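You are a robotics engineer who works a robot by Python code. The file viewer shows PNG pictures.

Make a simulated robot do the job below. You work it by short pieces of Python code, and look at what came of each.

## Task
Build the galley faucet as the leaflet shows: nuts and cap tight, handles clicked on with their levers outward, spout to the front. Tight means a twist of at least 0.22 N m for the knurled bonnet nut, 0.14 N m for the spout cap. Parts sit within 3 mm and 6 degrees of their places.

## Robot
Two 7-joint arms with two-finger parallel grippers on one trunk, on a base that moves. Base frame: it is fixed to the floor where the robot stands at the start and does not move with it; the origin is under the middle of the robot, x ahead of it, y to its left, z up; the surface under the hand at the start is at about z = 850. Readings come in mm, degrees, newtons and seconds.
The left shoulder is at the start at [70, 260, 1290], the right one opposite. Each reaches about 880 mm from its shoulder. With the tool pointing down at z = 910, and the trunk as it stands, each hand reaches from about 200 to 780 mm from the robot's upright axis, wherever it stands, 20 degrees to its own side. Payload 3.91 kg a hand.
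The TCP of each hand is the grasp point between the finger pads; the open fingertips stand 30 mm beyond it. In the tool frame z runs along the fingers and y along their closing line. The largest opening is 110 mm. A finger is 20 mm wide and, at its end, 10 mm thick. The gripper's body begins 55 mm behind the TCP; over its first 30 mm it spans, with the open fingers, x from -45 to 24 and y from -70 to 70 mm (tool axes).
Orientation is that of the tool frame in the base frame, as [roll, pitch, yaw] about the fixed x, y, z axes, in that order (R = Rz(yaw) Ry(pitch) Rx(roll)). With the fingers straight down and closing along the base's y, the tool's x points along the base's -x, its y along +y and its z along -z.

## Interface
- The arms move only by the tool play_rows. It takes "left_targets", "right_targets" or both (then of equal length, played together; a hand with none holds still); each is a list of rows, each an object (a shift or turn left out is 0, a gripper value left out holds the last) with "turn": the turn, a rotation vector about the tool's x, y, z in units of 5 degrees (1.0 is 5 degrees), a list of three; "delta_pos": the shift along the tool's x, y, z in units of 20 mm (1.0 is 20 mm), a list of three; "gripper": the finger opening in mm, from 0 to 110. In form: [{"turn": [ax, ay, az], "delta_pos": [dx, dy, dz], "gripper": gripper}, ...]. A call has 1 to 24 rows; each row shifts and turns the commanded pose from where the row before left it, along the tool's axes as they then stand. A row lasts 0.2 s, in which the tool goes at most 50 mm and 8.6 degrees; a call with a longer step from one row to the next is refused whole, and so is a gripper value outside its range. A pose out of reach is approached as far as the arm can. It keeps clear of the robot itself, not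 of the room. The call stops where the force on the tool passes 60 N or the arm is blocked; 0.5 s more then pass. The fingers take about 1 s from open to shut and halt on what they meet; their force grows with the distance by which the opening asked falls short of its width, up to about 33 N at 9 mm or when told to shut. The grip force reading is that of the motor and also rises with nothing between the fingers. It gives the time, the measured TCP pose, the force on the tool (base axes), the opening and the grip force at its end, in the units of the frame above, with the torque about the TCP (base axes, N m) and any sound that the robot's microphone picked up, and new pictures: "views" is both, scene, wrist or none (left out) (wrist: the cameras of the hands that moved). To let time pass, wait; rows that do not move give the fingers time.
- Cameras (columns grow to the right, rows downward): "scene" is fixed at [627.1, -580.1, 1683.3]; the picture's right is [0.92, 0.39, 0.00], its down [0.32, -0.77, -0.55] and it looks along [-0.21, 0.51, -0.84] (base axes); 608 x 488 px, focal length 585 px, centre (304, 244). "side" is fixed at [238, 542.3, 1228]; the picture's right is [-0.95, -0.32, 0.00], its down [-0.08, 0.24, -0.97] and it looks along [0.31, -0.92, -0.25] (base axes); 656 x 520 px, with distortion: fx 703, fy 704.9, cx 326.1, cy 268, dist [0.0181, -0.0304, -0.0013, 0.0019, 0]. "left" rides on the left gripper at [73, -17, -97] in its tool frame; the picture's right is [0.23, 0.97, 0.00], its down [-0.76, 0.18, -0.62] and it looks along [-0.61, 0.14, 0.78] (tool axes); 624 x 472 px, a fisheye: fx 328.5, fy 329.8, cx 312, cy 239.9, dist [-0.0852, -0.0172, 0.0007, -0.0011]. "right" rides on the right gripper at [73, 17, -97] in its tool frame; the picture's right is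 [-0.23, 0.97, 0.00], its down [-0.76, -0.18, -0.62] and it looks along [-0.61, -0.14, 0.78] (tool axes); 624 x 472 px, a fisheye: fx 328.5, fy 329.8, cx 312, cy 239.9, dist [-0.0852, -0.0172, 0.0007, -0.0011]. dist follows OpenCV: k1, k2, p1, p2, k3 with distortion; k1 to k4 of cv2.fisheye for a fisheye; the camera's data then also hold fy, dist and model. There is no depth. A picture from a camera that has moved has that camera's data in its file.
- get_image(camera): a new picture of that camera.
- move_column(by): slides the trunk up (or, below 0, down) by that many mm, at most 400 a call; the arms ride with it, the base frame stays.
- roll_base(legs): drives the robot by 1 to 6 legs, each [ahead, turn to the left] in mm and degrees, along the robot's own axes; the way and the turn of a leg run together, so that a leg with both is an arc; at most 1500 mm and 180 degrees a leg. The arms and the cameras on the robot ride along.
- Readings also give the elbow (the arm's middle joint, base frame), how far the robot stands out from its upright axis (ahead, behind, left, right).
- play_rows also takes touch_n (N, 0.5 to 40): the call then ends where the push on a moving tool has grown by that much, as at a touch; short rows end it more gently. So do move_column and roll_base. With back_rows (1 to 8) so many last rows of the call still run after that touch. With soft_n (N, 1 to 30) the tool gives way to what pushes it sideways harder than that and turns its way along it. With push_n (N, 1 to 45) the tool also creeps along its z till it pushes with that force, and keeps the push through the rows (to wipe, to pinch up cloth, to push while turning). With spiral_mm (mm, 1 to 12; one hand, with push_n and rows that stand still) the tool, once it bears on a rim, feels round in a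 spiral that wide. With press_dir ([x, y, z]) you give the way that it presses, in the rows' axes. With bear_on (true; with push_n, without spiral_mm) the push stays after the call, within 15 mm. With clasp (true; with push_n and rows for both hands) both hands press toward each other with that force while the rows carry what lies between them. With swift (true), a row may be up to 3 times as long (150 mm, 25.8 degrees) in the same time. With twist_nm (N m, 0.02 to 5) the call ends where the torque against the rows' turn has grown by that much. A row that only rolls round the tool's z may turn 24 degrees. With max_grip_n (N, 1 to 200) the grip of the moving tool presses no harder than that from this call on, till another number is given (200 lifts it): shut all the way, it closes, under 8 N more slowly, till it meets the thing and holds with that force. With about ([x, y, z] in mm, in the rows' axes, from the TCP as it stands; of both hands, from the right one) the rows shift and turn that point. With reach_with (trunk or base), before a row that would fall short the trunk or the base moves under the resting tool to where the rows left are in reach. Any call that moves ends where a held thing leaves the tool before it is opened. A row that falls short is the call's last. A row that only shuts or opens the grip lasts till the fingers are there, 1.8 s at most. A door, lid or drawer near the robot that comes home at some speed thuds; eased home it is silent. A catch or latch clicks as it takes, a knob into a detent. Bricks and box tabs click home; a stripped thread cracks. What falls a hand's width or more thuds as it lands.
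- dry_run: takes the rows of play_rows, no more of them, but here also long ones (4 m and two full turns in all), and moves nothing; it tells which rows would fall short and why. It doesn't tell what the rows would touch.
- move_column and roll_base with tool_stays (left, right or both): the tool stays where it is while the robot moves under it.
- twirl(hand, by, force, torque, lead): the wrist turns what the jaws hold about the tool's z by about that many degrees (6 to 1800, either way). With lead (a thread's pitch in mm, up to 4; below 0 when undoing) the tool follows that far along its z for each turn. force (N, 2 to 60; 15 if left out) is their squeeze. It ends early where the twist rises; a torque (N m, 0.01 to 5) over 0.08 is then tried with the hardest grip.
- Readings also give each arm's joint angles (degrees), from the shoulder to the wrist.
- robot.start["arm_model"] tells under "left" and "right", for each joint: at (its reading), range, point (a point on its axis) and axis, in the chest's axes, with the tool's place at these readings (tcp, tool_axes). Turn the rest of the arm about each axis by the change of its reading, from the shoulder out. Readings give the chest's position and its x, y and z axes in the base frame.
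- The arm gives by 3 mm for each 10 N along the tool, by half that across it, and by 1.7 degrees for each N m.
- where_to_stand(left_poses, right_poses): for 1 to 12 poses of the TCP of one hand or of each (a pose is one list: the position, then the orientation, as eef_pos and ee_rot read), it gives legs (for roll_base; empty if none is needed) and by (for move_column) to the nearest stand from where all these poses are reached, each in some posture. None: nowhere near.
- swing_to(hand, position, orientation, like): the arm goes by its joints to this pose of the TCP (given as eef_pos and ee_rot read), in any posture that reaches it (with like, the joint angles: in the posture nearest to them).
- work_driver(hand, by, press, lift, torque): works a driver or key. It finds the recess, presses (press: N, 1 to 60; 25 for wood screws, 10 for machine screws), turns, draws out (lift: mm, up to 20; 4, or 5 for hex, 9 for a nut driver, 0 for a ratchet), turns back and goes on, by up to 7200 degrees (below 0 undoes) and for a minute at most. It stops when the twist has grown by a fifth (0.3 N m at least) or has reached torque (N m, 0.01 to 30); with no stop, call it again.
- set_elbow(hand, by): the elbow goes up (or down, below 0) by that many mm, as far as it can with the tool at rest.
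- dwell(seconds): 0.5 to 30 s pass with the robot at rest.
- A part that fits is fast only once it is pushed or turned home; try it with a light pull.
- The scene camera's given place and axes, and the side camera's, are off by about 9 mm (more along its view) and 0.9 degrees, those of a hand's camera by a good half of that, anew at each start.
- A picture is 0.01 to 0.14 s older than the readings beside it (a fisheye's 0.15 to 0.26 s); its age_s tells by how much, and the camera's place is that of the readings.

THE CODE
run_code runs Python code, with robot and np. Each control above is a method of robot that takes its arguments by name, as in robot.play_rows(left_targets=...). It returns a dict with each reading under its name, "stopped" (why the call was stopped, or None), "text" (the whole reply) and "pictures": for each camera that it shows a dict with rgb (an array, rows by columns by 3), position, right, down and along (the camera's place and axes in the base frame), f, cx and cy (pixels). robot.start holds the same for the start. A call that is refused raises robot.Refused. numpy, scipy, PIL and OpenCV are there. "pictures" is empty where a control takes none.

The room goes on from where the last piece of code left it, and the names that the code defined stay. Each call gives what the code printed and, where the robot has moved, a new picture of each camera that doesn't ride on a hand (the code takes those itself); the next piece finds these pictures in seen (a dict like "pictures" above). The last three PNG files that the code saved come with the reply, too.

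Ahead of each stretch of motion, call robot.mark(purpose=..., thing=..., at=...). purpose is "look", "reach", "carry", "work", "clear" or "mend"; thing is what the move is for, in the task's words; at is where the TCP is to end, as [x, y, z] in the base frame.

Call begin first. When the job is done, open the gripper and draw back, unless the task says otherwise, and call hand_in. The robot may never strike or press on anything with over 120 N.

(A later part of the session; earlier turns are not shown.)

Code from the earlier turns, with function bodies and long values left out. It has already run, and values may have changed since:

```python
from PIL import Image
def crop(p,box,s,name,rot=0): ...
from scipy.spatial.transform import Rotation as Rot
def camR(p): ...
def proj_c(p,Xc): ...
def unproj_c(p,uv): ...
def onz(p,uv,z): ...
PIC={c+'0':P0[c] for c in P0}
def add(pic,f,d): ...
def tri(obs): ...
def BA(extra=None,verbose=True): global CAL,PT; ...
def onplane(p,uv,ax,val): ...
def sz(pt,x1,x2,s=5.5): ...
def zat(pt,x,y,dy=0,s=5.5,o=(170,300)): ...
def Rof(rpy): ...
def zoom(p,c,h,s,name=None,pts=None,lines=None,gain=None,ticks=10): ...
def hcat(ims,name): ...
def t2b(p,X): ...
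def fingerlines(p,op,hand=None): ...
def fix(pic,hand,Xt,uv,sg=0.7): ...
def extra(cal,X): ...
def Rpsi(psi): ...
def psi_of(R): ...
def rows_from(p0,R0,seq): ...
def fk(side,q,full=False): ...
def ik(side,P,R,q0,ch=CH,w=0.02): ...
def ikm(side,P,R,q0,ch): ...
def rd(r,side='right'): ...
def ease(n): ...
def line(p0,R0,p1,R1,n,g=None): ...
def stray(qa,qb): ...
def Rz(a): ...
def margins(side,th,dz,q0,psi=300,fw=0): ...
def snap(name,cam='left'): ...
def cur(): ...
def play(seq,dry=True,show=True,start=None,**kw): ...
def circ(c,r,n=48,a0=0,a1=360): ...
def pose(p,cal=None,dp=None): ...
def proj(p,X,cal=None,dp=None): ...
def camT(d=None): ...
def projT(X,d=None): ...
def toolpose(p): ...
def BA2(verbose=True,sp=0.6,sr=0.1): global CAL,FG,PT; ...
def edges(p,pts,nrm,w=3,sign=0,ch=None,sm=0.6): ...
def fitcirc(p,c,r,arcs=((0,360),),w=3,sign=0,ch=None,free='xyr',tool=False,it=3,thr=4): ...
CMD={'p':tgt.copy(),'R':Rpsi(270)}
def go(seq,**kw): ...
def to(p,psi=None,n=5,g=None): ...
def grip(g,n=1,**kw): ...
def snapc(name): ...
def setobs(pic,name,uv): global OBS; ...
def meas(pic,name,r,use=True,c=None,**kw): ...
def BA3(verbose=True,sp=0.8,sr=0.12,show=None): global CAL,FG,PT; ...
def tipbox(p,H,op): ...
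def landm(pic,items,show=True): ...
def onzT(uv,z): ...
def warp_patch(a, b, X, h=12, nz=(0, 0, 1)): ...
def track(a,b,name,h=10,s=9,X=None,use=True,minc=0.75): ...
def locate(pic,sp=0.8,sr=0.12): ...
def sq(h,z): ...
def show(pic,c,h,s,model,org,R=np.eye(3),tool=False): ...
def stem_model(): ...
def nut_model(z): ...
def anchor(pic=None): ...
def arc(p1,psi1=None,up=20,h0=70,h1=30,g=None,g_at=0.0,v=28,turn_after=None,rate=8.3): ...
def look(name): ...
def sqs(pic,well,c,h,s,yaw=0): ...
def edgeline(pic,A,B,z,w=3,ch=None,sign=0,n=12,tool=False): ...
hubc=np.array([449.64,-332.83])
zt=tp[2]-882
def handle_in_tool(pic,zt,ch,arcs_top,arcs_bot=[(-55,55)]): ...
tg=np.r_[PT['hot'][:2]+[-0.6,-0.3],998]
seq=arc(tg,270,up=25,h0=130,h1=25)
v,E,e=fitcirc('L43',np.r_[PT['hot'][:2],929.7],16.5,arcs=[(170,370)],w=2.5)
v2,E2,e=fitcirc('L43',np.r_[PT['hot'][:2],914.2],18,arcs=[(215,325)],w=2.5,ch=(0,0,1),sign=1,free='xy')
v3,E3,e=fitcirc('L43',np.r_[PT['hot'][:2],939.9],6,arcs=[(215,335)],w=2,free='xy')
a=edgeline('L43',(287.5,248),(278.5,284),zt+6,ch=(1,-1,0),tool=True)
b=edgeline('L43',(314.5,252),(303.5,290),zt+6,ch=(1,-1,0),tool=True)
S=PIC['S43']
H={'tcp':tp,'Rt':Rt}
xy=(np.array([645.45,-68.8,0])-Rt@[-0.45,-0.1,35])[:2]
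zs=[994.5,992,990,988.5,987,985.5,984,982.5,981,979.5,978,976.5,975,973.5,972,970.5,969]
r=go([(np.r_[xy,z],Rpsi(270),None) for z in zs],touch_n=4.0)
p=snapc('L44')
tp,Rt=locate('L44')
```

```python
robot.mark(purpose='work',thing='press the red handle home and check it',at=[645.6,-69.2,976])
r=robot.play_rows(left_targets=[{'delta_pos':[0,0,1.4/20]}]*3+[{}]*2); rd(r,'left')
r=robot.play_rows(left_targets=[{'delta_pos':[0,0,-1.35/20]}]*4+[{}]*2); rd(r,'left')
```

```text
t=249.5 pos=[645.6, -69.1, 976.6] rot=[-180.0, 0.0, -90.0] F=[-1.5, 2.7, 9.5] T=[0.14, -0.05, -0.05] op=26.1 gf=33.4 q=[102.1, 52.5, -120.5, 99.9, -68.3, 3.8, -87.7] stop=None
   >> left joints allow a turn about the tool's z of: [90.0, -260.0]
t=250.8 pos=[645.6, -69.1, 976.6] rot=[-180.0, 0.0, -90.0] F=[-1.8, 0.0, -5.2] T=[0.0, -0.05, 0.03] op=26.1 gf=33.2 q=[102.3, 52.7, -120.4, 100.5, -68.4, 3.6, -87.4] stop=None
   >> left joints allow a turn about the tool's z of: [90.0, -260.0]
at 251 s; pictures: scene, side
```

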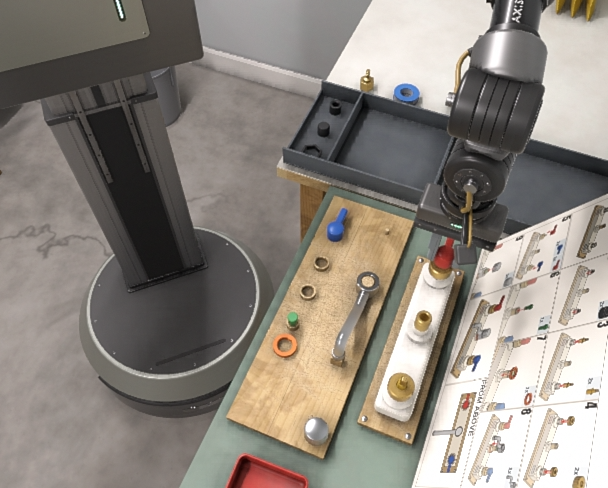

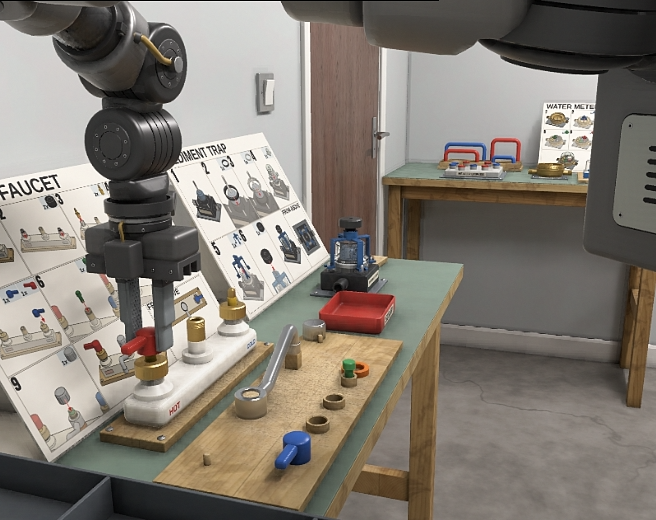

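```python
robot.mark(purpose='clear',thing='red handle',at=[645.6,-69.2,998])
r=grip(42,n=2)
CMD['p']=np.array(r['left_eef_pos'])+[0,-0.1,-0.3]; CMD['R']=Rpsi(270)
tg=np.r_[PT['blue'][:2]+[1,0],935]
robot.mark(purpose='reach',thing='blue handle',at=[463.2,-37,895])
seq=arc(tg,270,up=22,h0=20,h1=65); print(len(seq),np.array([s[0] for s in seq]).round(0).tolist())
r=go(seq)
p=look('L45'); snap('S45','side'); snap('C45','scene')
Image.fromarray(p['rgb']).resize((1248,944),Image.BICUBIC).save('b.png')
zoom('L45',(308,190),(50,62),9,'c.png')
hcat([zoom('S45',(146,350),(30,35),11),zoom('C45',(445,255),(25,30),12)],'a.png')
```

```text
t=252.0 pos=[644.4, -68.2, 975.8] rot=[-180.0, 0.0, -90.0] F=[-0.1, 0.8, -0.5] T=[0.04, 0.01, 0.03] op=42.6 gf=0.1 q=[102.2, 52.8, -120.4, 100.5, -68.4, 3.5, -87.5] stop=None
   >> left joints allow a turn about the tool's z of: [90.0, -260.0]
11 [[644.0, -68.0, 985.0], [642.0, -68.0, 1001.0], [622.0, -64.0, 1005.0], [596.0, -60.0, 1004.0], [568.0, -55.0, 1001.0], [539.0, -50.0, 994.0], [512.0, -45.0, 985.0], [489.0, -41.0, 973.0], [473.0, -38.0, 959.0], [466.0, -37.0, 945.0], [464.0, -37.0, 935.0]]
t=254.7 pos=[466.9, -39.0, 936.9] rot=[-179.8, 0.0, -89.9] F=[0.3, 0.6, 0.4] T=[0.03, 0.02, 0.04] op=42.6 gf=0.0 q=[94.1, 48.3, -120.3, 135.4, -68.3, -17.0, -50.9] stop=None
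   >> left joints allow a turn about the tool's z of: [120.0, -220.0]
L45 cam in tool [ 71.83 -17.34 -95.97] False
   cam-derived tool [466.54 -38.23 935.78] reading [466.1 -39.2 937.3] cmd [464.19 -36.89 935.  ]
at 255 s; pictures: scene, side, b.png, c.png, a.png
```

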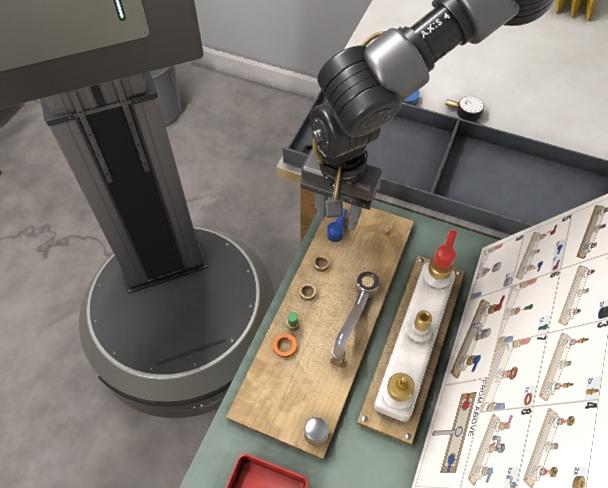

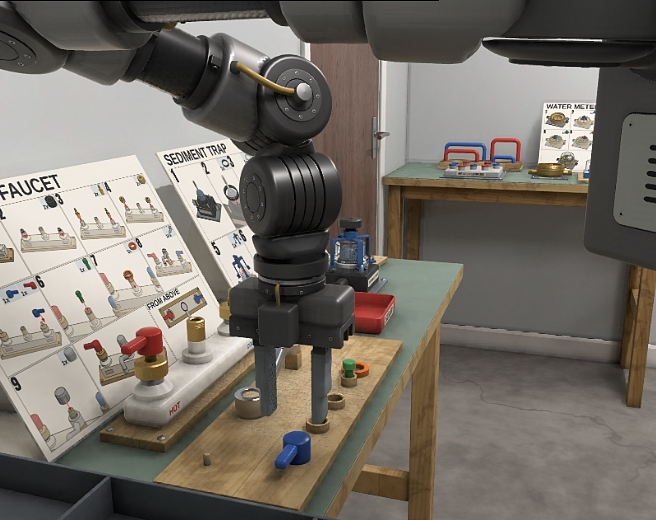

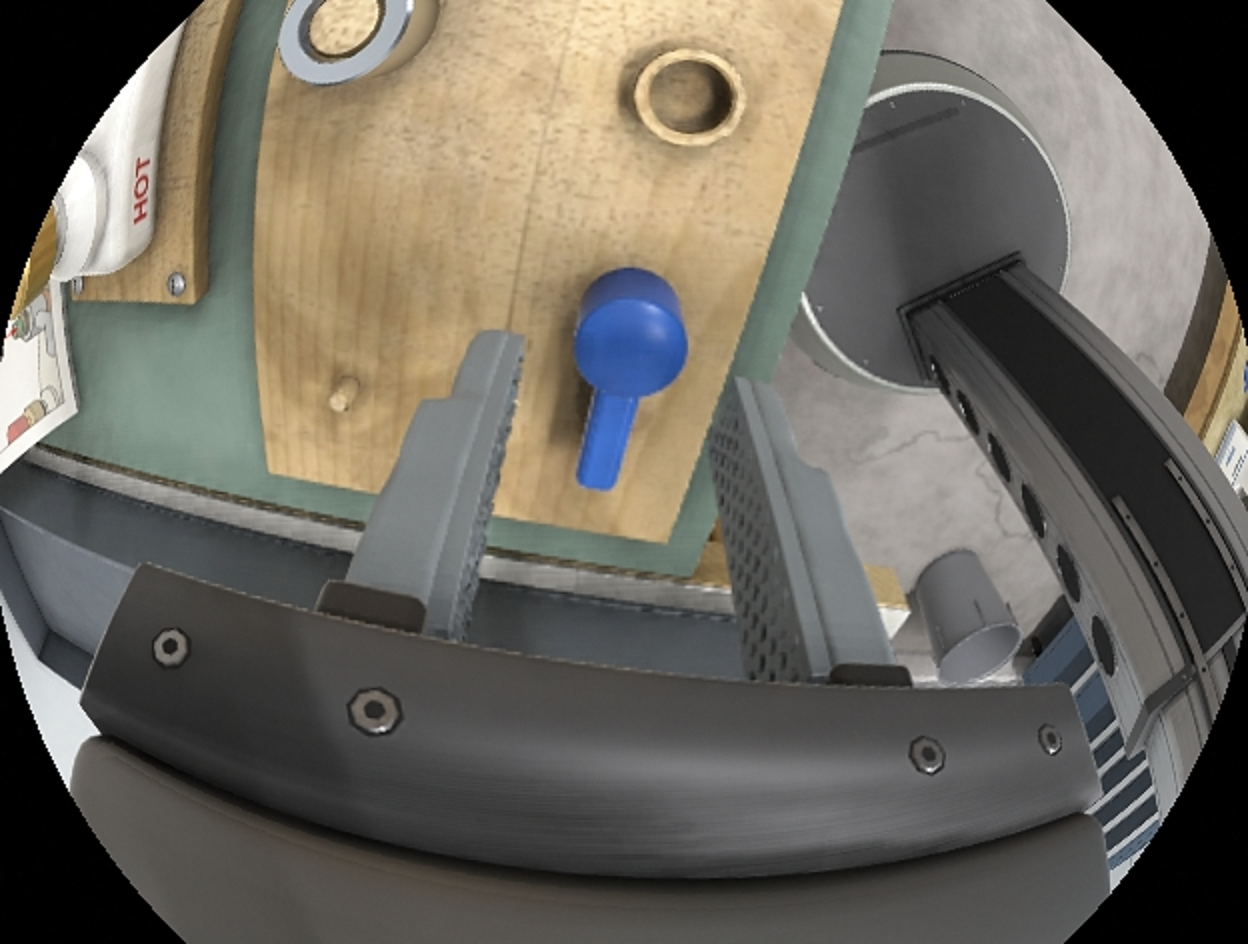

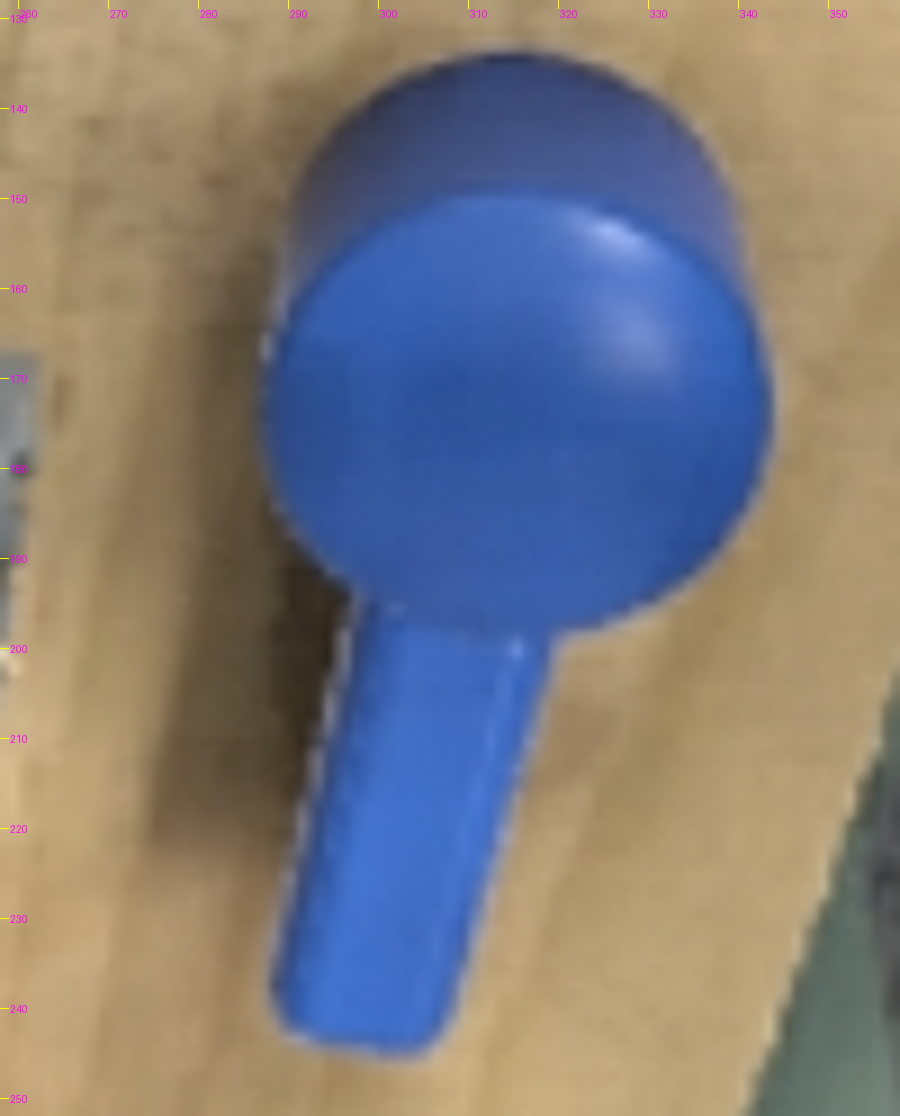

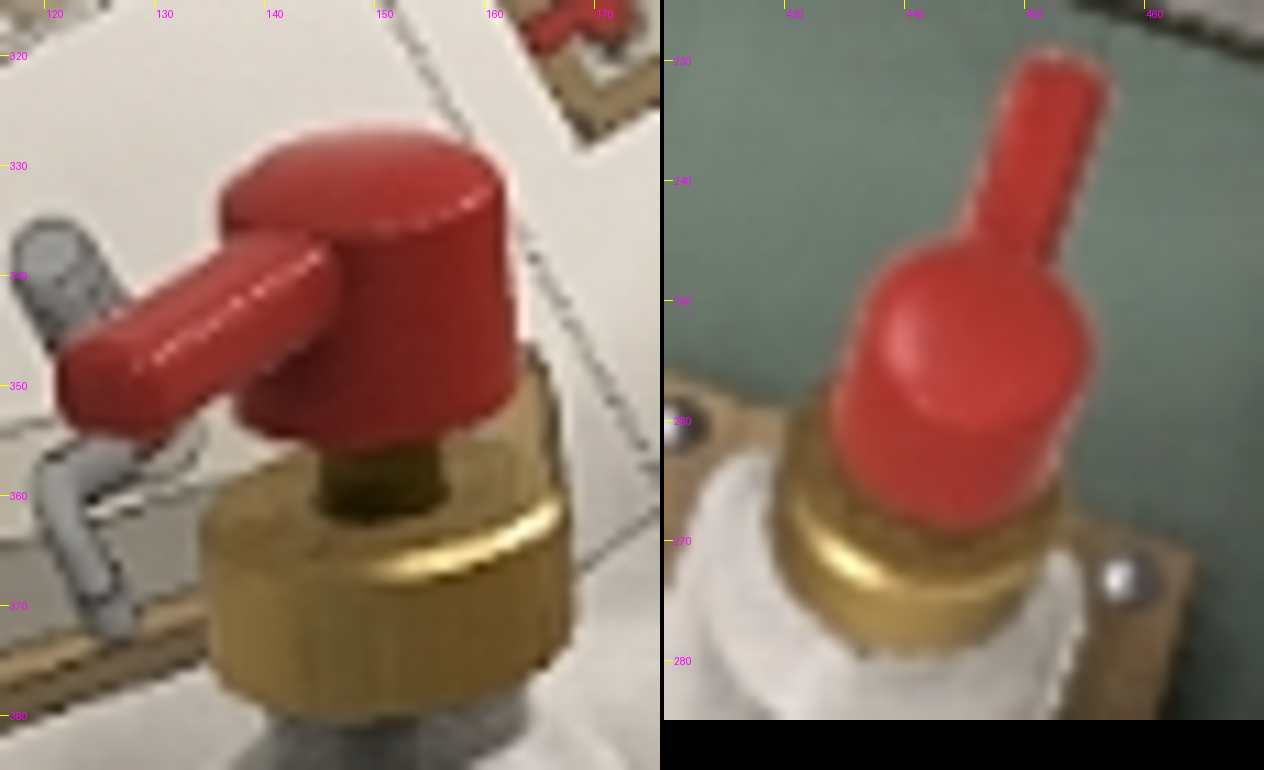

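```python
setobs('L45','s_hf',(88,142.3));setobs('L45','b_hb',(134.3,236.3));setobs('L45','b_hf',(333.6,271.6))
meas('L45','hub',11.6,w=3,arcs=[(30,150)],free='xy',use=False)
v,E,e=fitcirc('L45',np.r_[PT['blue'][:2],882],13.7,arcs=[(-20,50),(130,200)],w=3,ch=(-1,0,1),sign=-1); print(v,e)
setobs('L45','blue',proj('L45',v[:3])[0])
tp,Rt=locate('L45')
v,E,e=fitcirc('L45',np.r_[PT['blue'][:2],882],13.7,arcs=[(-20,50),(130,200)],w=3,ch=(-1,0,1),sign=-1); print(v,e)
vb,E2,e=fitcirc('L45',np.r_[PT['blue'][:2],860.2],13.7,arcs=[(210,330)],w=3,ch=(-1,0,1),sign=-1); print('bottom',vb,e)
a=edgeline('L45',(296.8,199),(288.3,236),876,ch=(-1,0,1)); b=edgeline('L45',(318.5,203),(309,239),876,ch=(-1,0,1)); print(a[:2],b[:2])
m=(a[0]+b[0])/2-v[:3]; ang=(np.degrees(np.arctan2(m[1],m[0]))+(a[1]+b[1])/2)/2; print(np.degrees(np.arctan2(m[1],m[0])),ang)
hubc=(v[:2]+vb[:2])/2
assert abs(ang-90)<6 and np.linalg.norm(v[:2]-vb[:2])<1
CMD['p']=tp.copy(); CMD['R']=Rpsi(270.1)
r=go(to(np.r_[hubc,894.5],180+ang,n=6,g=36))
r=grip(0)
p=look('L46')
for n in ['s_hf','b_hb','b_hf']: track('L45','L46',n,h=9)
tp,Rt=locate('L46'); zt=tp[2]-882; print('hub in tool',(np.r_[hubc,870]-tp)@Rt)
E=handle_in_tool('L46',zt,(-1,0,1),[(95,145),(215,255)])
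assert 24<r['left_opening']<29
CMD['p']=tp.copy()
tg=np.r_[PT['cold'][:2]+[0,0],998]
robot.mark(purpose='carry',thing='blue handle onto the cold stem',at=[645.7,-272.9,976])
seq=arc(tg,450,up=25,h0=135,h1=25,turn_after=8,rate=8.45); print(len(seq),np.array([np.r_[s[0],psi_of(s[1])] for s in seq]).round(0).tolist())
print(robot.dry_run(left_targets=rows_from(CMD['p'],CMD['R'],seq[:24]))['text'])
```

```text
L45 hub [ 547.82 -113.38  883.8    11.6 ] 0.08 [170.14  10.29]
[464.2  -37.5  882.    13.79] 0.040723760814401544

 L45 tool [465.75 -38.16 936.38] [-179.95    0.08  -90.06] sd [0.28 0.26 0.32] res [0.3 0.2 0.4 0.2]
[463.27 -37.09 882.    13.86] 0.040578301064471134
bottom [463.21 -36.95 860.2   13.79] 0.05340472123002726
(array([468.78,  -5.66, 876.  ]), np.float64(88.96546098590478)) (array([457.01,  -5.89, 876.  ]), np.float64(89.64128527325005))
90.67324783532852 89.98831048245296
t=256.9 pos=[462.6, -36.3, 896.3] rot=[-179.9, 0.0, -89.9] F=[0.1, 0.2, -0.4] T=[0.01, -0.02, -0.01] op=36.2 gf=0.2 q=[87.3, 47.7, -120.8, 131.0, -65.2, -22.3, -55.1] stop=None
   >> left joints allow a turn about the tool's z of: [110.0, -220.0]
t=257.7 pos=[462.7, -36.4, 896.2] rot=[-179.9, 0.0, -89.9] F=[0.4, 0.1, 0.1] T=[0.0, 0.01, -0.03] op=26.5 gf=33.6 q=[87.3, 47.7, -120.8, 130.9, -65.2, -22.3, -55.1] stop=None
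   >> left joints allow a turn about the tool's z of: [110.0, -220.0]
L46 cam in tool [ 73.63 -17.64 -97.37] False
   cam-derived tool [463.29 -37.18 896.14] reading [462.7 -36.4 896.2] cmd [463.24 -37.02 894.5 ]
  s_hf:[-0.8  0.2] 0.87  b_hb:[-0.8 -0.2] 0.98  b_hf:[-0.4  0.4] 0.99
 L46 tool [463.01 -37.05 895.74] [-179.93    0.04  -90.06] sd [0.33 0.28 0.27] res [0.3 0.3 0.1]
hub in tool [-0.01 -0.2  25.74]
top [-0.16 -0.12 12.74 13.15] 0.09 bottom [ 0.49 -0.22 34.54 13.7 ] 0.04
top [-0.83  0.03 13.74 13.29] 0.09 bottom [ 0.06 -0.11 35.54 13.7 ] 0.04
top [-1.51  0.17 14.74 13.42] 0.09 bottom [-0.36  0.01 36.54 13.7 ] 0.04
24 [[463.0, -37.0, 902.0, 270.0], [463.0, -37.0, 910.0, 274.0], [463.0, -37.0, 920.0, 282.0], [463.0, -38.0, 932.0, 291.0], [465.0, -40.0, 946.0, 299.0], [470.0, -46.0, 961.0, 307.0], [476.0, -54.0, 975.0, 315.0], [485.0, -66.0, 987.0, 323.0], [496.0, -79.0, 997.0, 332.0], [508.0, -95.0, 1005.0, 340.0], [520.0, -111.0, 1011.0, 348.0], [534.0, -128.0, 1015.0, 356.0], [547.0, -145.0, 1018.0, 365.0], [560.0, -162.0, 1020.0, 373.0], [573.0, -179.0, 1021.0, 381.0], [585.0, -195.0, 1020.0, 389.0], [597.0, -210.0, 1019.0, 397.0], [608.0, -224.0, 1018.0, 406.0], [618.0, -237.0, 1015.0, 414.0], [626.0, -248.0, 1013.0, 422.0], [633.0, -257.0, 1010.0, 430.0], [639.0, -265.0, 1006.0, 438.0], [644.0, -270.0, 1003.0, 447.0], [646.0, -273.0, 998.0, 450.0]]
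every row is in reach
at 258 s; pictures: scene, side
```

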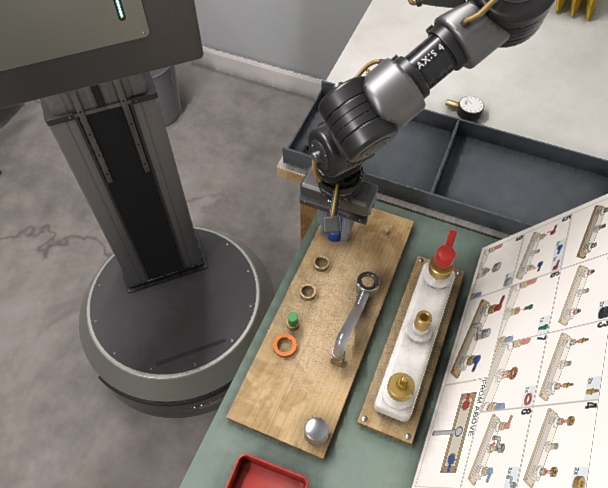

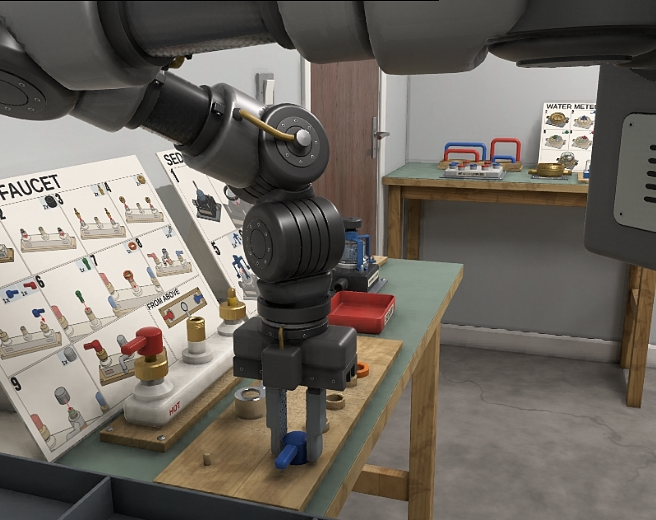

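```python
p00=CMD['p'].copy(); CMD['p']=p00+[0,0,19]
s2=arc(tg,450,up=8,h0=135,h1=25,turn_after=0,rate=8.65); CMD['p']=p00
print(len(s2))
w=np.ones(len(s2)); w[0]=0.65; w[-1]=0.5; W=np.cumsum(w)/w.sum(); print(180/w.sum())
seq=[(p00+[0,0,7],Rpsi(270),None),(p00+[0,0,19],Rpsi(270),None)]+[(s[0],Rpsi(270+180*W[i]),None) for i,s in enumerate(s2)]
r=go(seq)
p=look('L47'); snap('S47','side')
E=handle_in_tool('L47',zt,(-1,0,1),[(95,145),(215,255)])
Image.fromarray(p['rgb']).resize((1248,944),Image.BICUBIC).save('a.png')
zoom('L47',(308,210),(55,95),6,'b.png',pts=E)
```

```text
22
8.51063829787234
t=263.5 pos=[645.9, -272.2, 996.9] rot=[-179.8, 0.1, 89.8] F=[1.0, 0.8, 0.4] T=[-0.01, 0.02, -0.01] op=26.5 gf=32.6 q=[97.6, 21.3, -116.1, 62.6, -72.1, 17.2, 88.3] stop=None
   >> left joints allow a turn about the tool's z of: [270.0, -90.0]
L47 cam in tool [ 71.57 -16.86 -97.54] False
   cam-derived tool [ 645.96 -273.61  996.85] reading [ 645.8 -272.4  996.8] cmd [ 645.69 -272.9   998.  ]
top [ 0.26 -0.3  12.74 13.29] 0.05 bottom [ 0.57 -0.29 34.54 13.7 ] 0.04
top [-0.43 -0.15 13.74 13.43] 0.05 bottom [ 0.14 -0.19 35.54 13.7 ] 0.04
top [-1.08 -0.01 14.74 13.57] 0.05 bottom [-0.29 -0.07 36.54 13.7 ] 0.05
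at 264 s; pictures: scene, side, a.png, b.png
```

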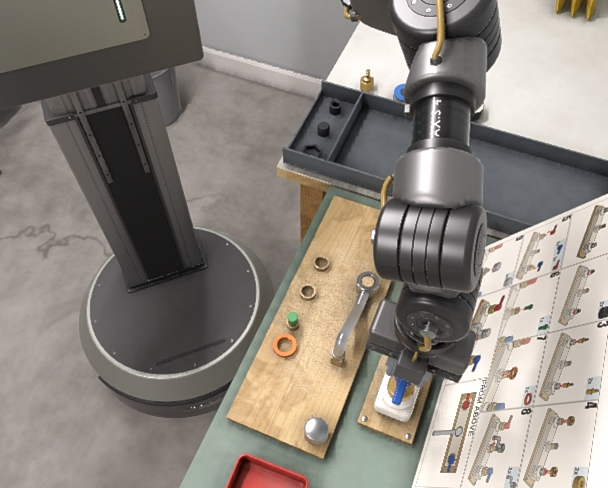

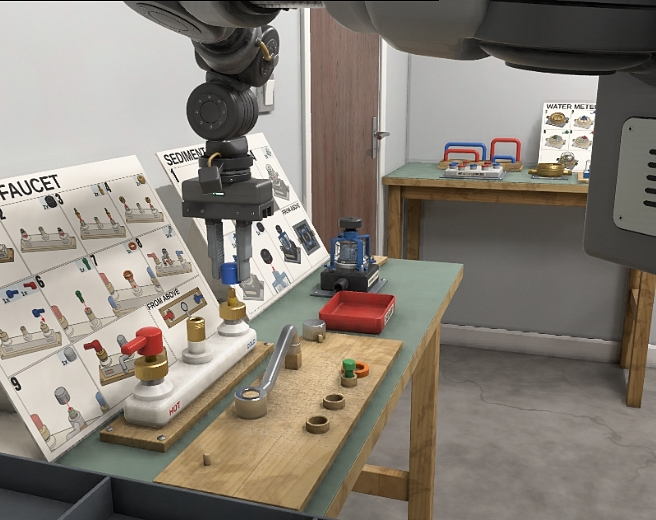

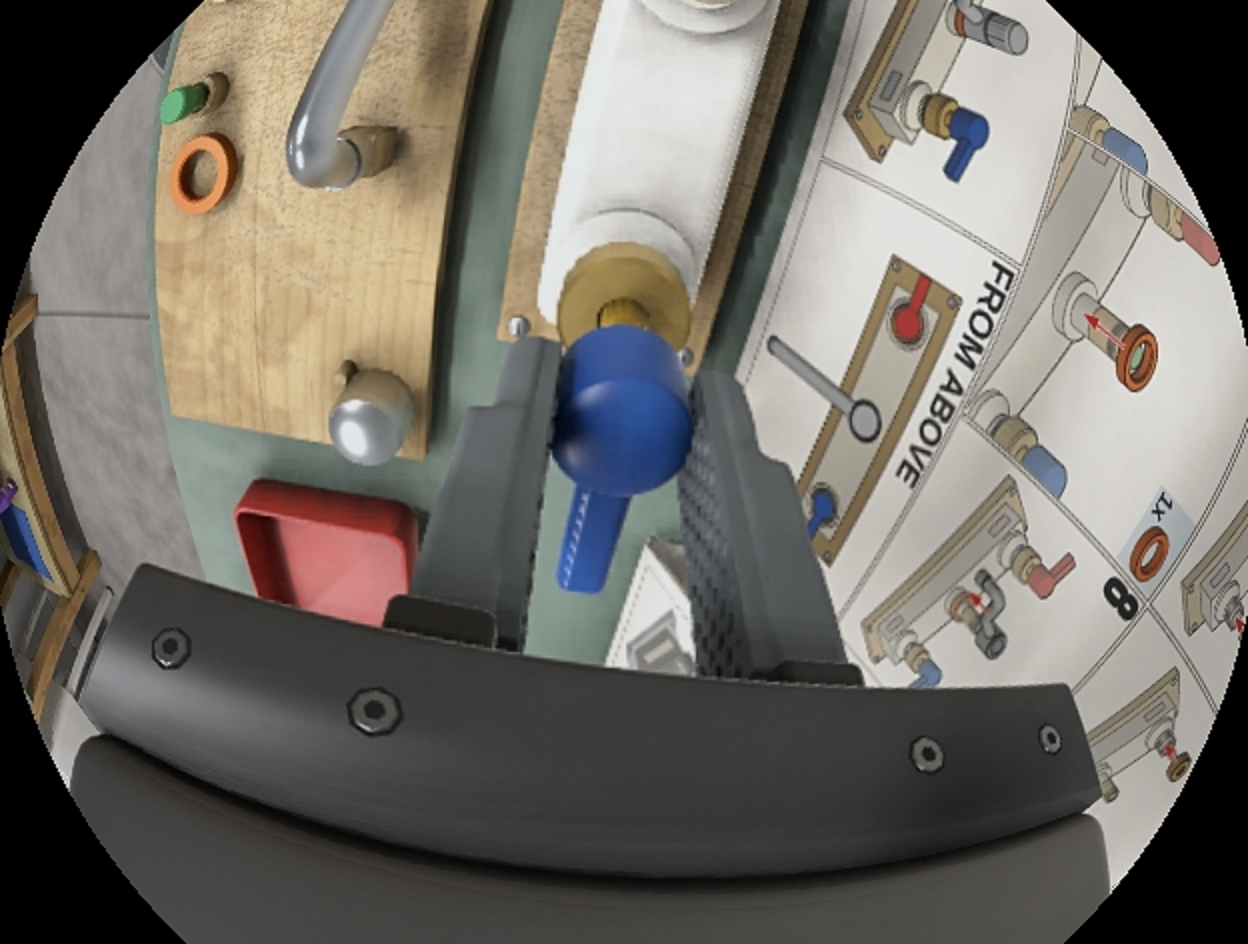

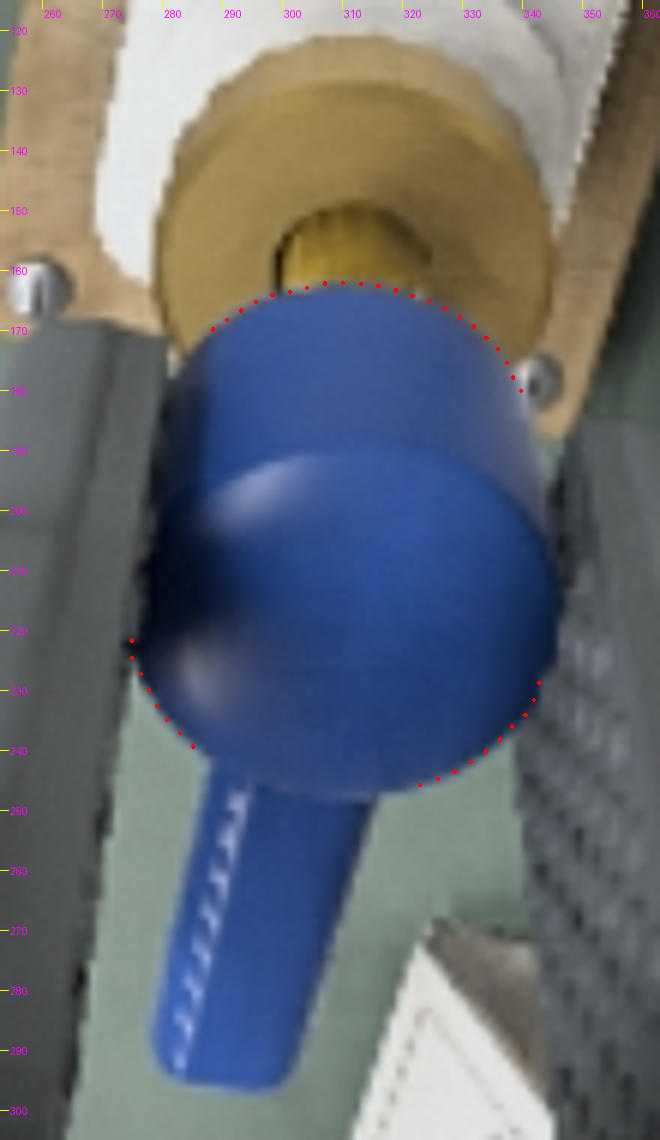

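```python
P=PIC['L47']
setobs('L47','s_cf',(259.5,163));setobs('L47','b_cf',(85.7,207.2));setobs('L47','b_cb',(212.7,229.6))
ims=[meas('L47','cap',15.5,w=2.5),meas('L47','ring',11.6,w=2)]
tp,Rt=locate('L47')
v,E,e=fitcirc('L47',np.r_[PT['cold'][:2],929.7],16.5,arcs=[(0,180)],w=2.5,free='xy'); print('nut top',v,e)
v2,E2,e=fitcirc('L47',np.r_[PT['cold'][:2],914.2],18,arcs=[(35,145)],w=2.5,ch=(0,0,1),sign=1,free='xy'); print('nut bottom',v2,e,PT['cold'])
hcat(ims+[zoom('L47',(312,148),(40,32),8,pts=np.vstack([E,E2]),lines=[proj('L47',circ(np.r_[PT['cold'][:2],z],6)) for z in (929.7,939.5)])],'b.png')
c=(v[:2]+v2[:2]+2*PT['cold'][:2])/4
assert np.linalg.norm(c-PT['cold'][:2])<0.7
CMD['p']=tp.copy(); CMD['R']=Rpsi(449.85)
xy=(np.r_[c,0]-Rt@[-0.05,-0.15,35])[:2]; print(xy)
zs=[994.5,992,990,988.5,987,985.5,984,982.5,981,979.5,978,976.5,975,973.5,972,970.5,969]
r=go([(np.r_[xy,z],Rpsi(450),None) for z in zs],touch_n=4.0)
p=snapc('L48'); snap('S48','side')
hcat([zoom('L48',(308,200),(50,75),6),zoom('S48',(231,295),(22,28),14)],'a.png')
```

```text
L47 cap [ 557.75 -360.16  882.85   15.69] 0.19 [181.19 217.11]
L47 ring [ 466.57 -257.26  867.15   11.72] 0.15 [99.1  87.65]

 L47 tool [ 645.76 -272.76  997.08] [-179.64    0.1    89.69] sd [0.35 0.38 0.41] res [0.6 0.2 0.4 1.  0.5]
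nut top [ 645.97 -272.95  929.7    16.5 ] 0.04958637264109811
nut bottom [ 645.92 -273.18  914.2    18.  ] 0.15918182329235364 [ 645.69 -272.9   924.21]
[ 646.19 -272.88]
t=267.4 pos=[645.5, -273.3, 975.9] rot=[-180.0, -0.1, 89.8] F=[-1.5, 0.2, -1.5] T=[0.06, -0.06, 0.0] op=26.5 gf=33.4 q=[95.3, 20.8, -116.3, 61.2, -70.6, 16.0, 87.8] stop=stopped in row 15 (left hand): the force on the tool changed by as much as was asked; the commanded pose now lies on the row's line, as far along as the tool got
   >> left joints allow a turn about the tool's z of: [270.0, -90.0]
   >> heard: snap
   >> stopped in row 15 (left hand): the force on the tool changed by as much as was asked; the commanded pose now lies on the row's line, as far along as the tool got
L48 cam in tool [ 73.21 -16.16 -97.77] False
   cam-derived tool [ 646.19 -273.22  976.42] reading [ 645.5 -273.3  975.9] cmd [ 646.19 -272.88  969.  ]
at 267 s; pictures: scene, side, b.png, a.png
```

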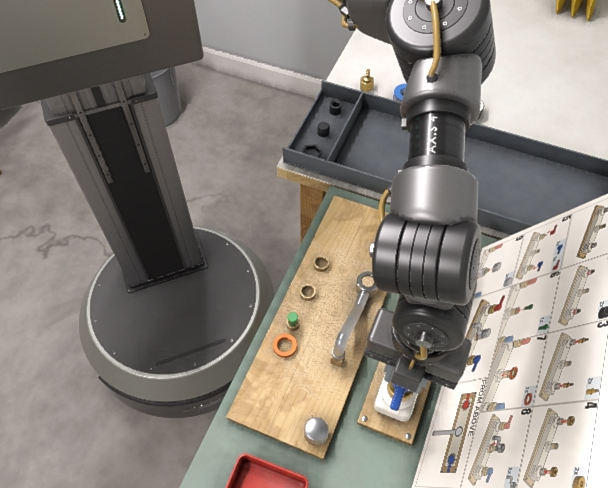

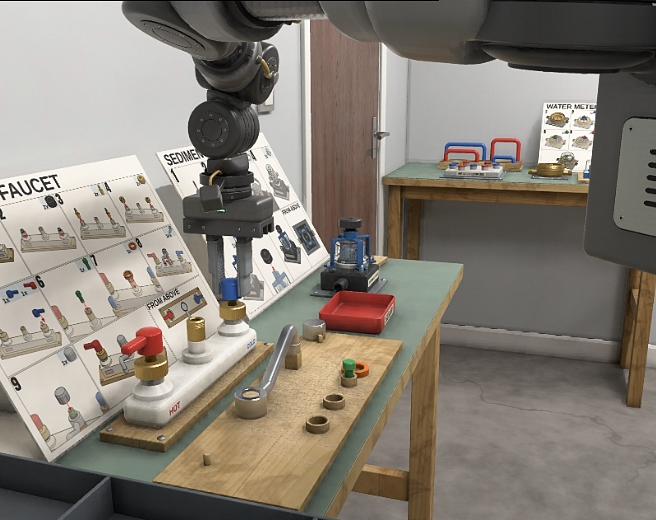

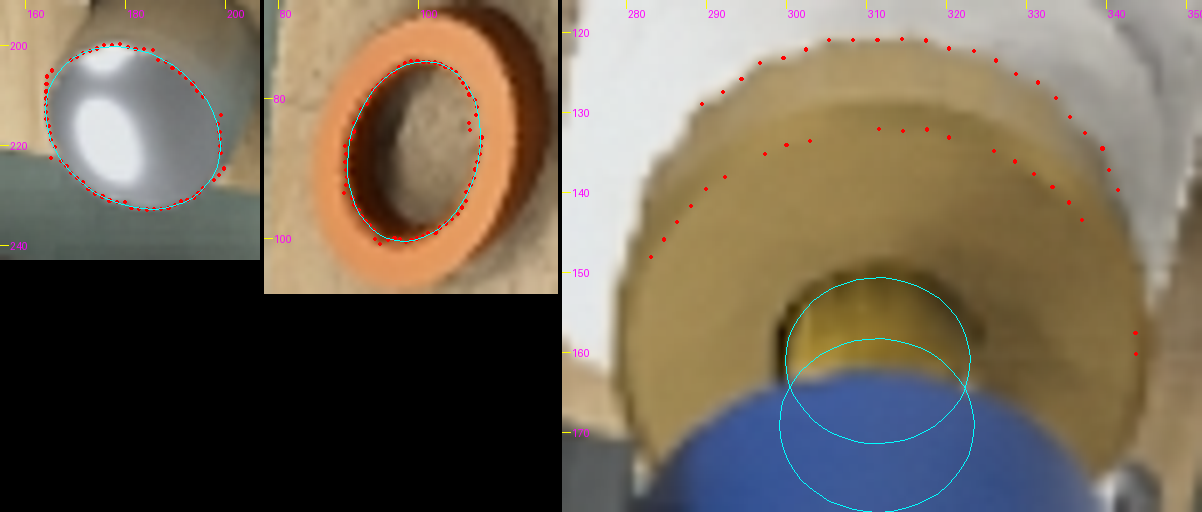

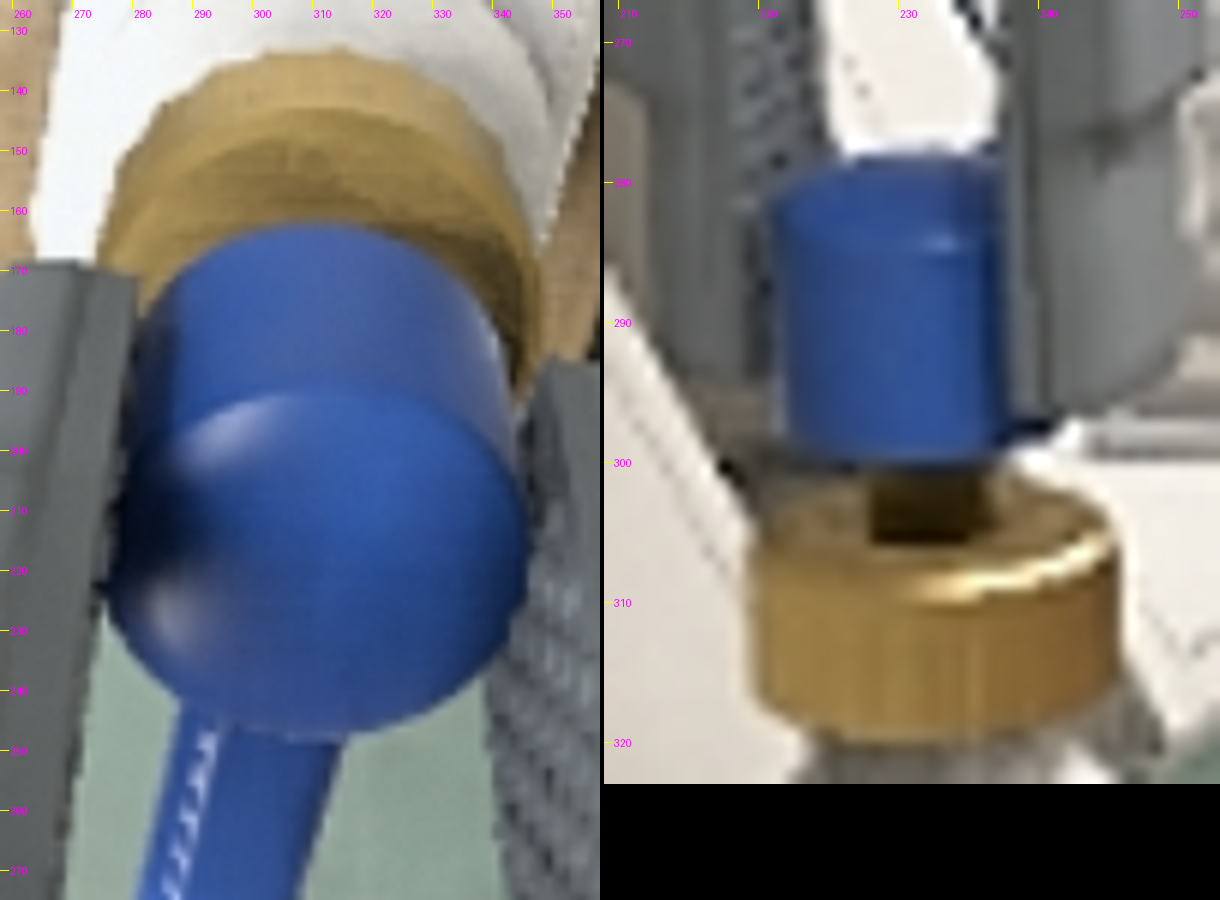

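```python
robot.mark(purpose='work',thing='press the blue handle home and check it',at=[645.7,-273,976])
r=robot.play_rows(left_targets=[{'delta_pos':[0,0,1.4/20]}]*3+[{}]*2); rd(r,'left'); z1=r['left_eef_pos'][2]
r=robot.play_rows(left_targets=[{'delta_pos':[0,0,-1.4/20]}]*4+[{}]*2); rd(r,'left')
assert r['left_force'][2]<-3 and abs(r['left_eef_pos'][2]-z1)<1
robot.mark(purpose='clear',thing='blue handle',at=[645.7,-273,998])
r=grip(38,n=2)
CMD['p']=np.array([646.2,-273.0,977.3]); CMD['R']=Rpsi(450)
tg=np.r_[PT['green'][:2]+[0.5,0],940]
robot.mark(purpose='reach',thing='green diverter',at=[463.3,-218.8,914])
seq=arc(tg,450,up=22,h0=25,h1=75,g=28,g_at=0.3); print(len(seq),np.array([s[0] for s in seq]).round(0).tolist())
r=go(seq)
p=look('L49'); snap('S49','side'); snap('C49','scene')
Image.fromarray(p['rgb']).resize((1248,944),Image.BICUBIC).save('b.png')
zoom('L49',(308,190),(50,62),9,'c.png')
```

```text
t=268.5 pos=[645.4, -273.3, 975.9] rot=[-180.0, -0.1, 89.9] F=[-1.1, 3.6, 8.6] T=[0.08, -0.02, -0.01] op=26.5 gf=32.7 q=[95.1, 20.6, -116.4, 60.6, -70.6, 16.2, 87.5] stop=None
   >> left joints allow a turn about the tool's z of: [270.0, -90.0]
t=269.8 pos=[645.4, -273.3, 975.9] rot=[-180.0, -0.1, 89.9] F=[1.2, 2.0, -2.1] T=[0.04, -0.09, -0.04] op=26.5 gf=32.9 q=[95.3, 20.9, -116.1, 61.4, -70.7, 15.8, 87.9] stop=None
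   >> left joints allow a turn about the tool's z of: [270.0, -90.0]
Traceback (most recent call last):
  File "code79", line 5, in <module>
    assert r['left_force'][2]<-3 and abs(r['left_eef_pos'][2]-z1)<1
           ^^^^^^^^^^^^^^^^^^^^^^^^^^^^^^^^^^^^^^^^^^^^^^^^^^^^^^^^
AssertionError
at 270 s; pictures: scene, side
```

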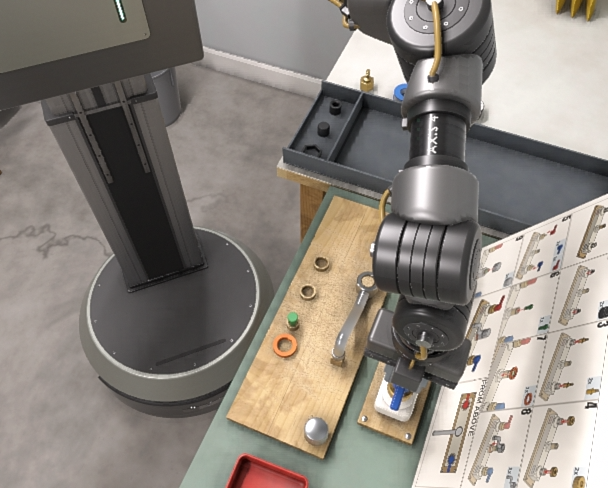

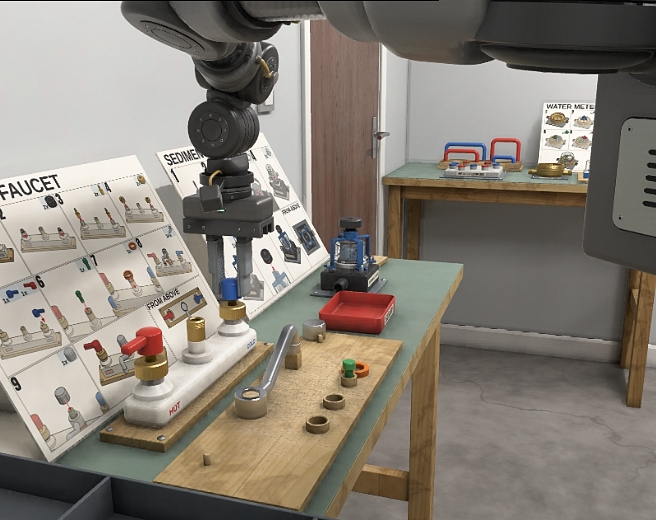

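```python
robot.mark(purpose='work',thing='check the blue handle with a light pull',at=[645.7,-273,976])
r=robot.play_rows(left_targets=[{'delta_pos':[0,0,-1.3/20]}]+[{}]*3); rd(r,'left')
assert r['left_force'][2]<-3 and abs(r['left_eef_pos'][2]-z1)<1
robot.mark(purpose='clear',thing='blue handle',at=[645.7,-273,998])
r=grip(38,n=2)
CMD['p']=np.array([646.0,-273.2,978.0]); CMD['R']=Rpsi(450)
tg=np.r_[PT['green'][:2]+[0.5,0],940]
robot.mark(purpose='reach',thing='green diverter',at=[463.3,-218.8,914])
seq=arc(tg,450,up=22,h0=25,h1=75,g=28,g_at=0.3); print(len(seq),np.array([s[0] for s in seq]).round(0).tolist())
r=go(seq)
p=look('L49'); snap('S49','side'); snap('C49','scene')
Image.fromarray(p['rgb']).resize((1248,944),Image.BICUBIC).save('b.png')
zoom('L49',(308,180),(50,52),9,'c.png')
```

```text
t=270.7 pos=[645.5, -273.3, 975.9] rot=[-179.9, -0.1, 89.8] F=[-2.5, 1.5, -8.3] T=[0.02, -0.25, 0.09] op=26.5 gf=33.3 q=[95.3, 21.0, -116.1, 61.5, -70.8, 15.8, 87.9] stop=None
   >> left joints allow a turn about the tool's z of: [270.0, -90.0]
t=272.4 pos=[645.5, -273.6, 975.8] rot=[-179.9, -0.1, 89.8] F=[-0.1, -0.1, 0.4] T=[0.02, 0.01, 0.01] op=38.1 gf=0.1 q=[95.2, 20.8, -116.1, 61.1, -70.7, 15.9, 87.7] stop=None
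   >> left joints allow a turn about the tool's z of: [270.0, -90.0]
11 [[646.0, -273.0, 988.0], [644.0, -273.0, 1004.0], [623.0, -266.0, 1011.0], [597.0, -259.0, 1012.0], [568.0, -250.0, 1010.0], [538.0, -241.0, 1004.0], [511.0, -233.0, 994.0], [488.0, -226.0, 981.0], [472.0, -221.0, 965.0], [465.0, -219.0, 950.0], [464.0, -219.0, 940.0]]
t=274.9 pos=[462.5, -218.9, 941.5] rot=[-180.0, 0.0, 89.9] F=[-0.4, 0.0, 0.3] T=[-0.03, 0.01, 0.0] op=28.4 gf=0.1 q=[94.4, 24.3, -114.6, 107.8, -66.9, -2.9, 127.8] stop=None
   >> left joints allow a turn about the tool's z of: [300.0, -40.0]
L49 cam in tool [ 71.97 -16.33 -97.5 ] False
   cam-derived tool [ 463.1  -219.95  941.54] reading [ 462.7 -218.9  941.4] cmd [ 463.8  -218.89  940.  ]
at 275 s; pictures: scene, side, b.png, c.png
```

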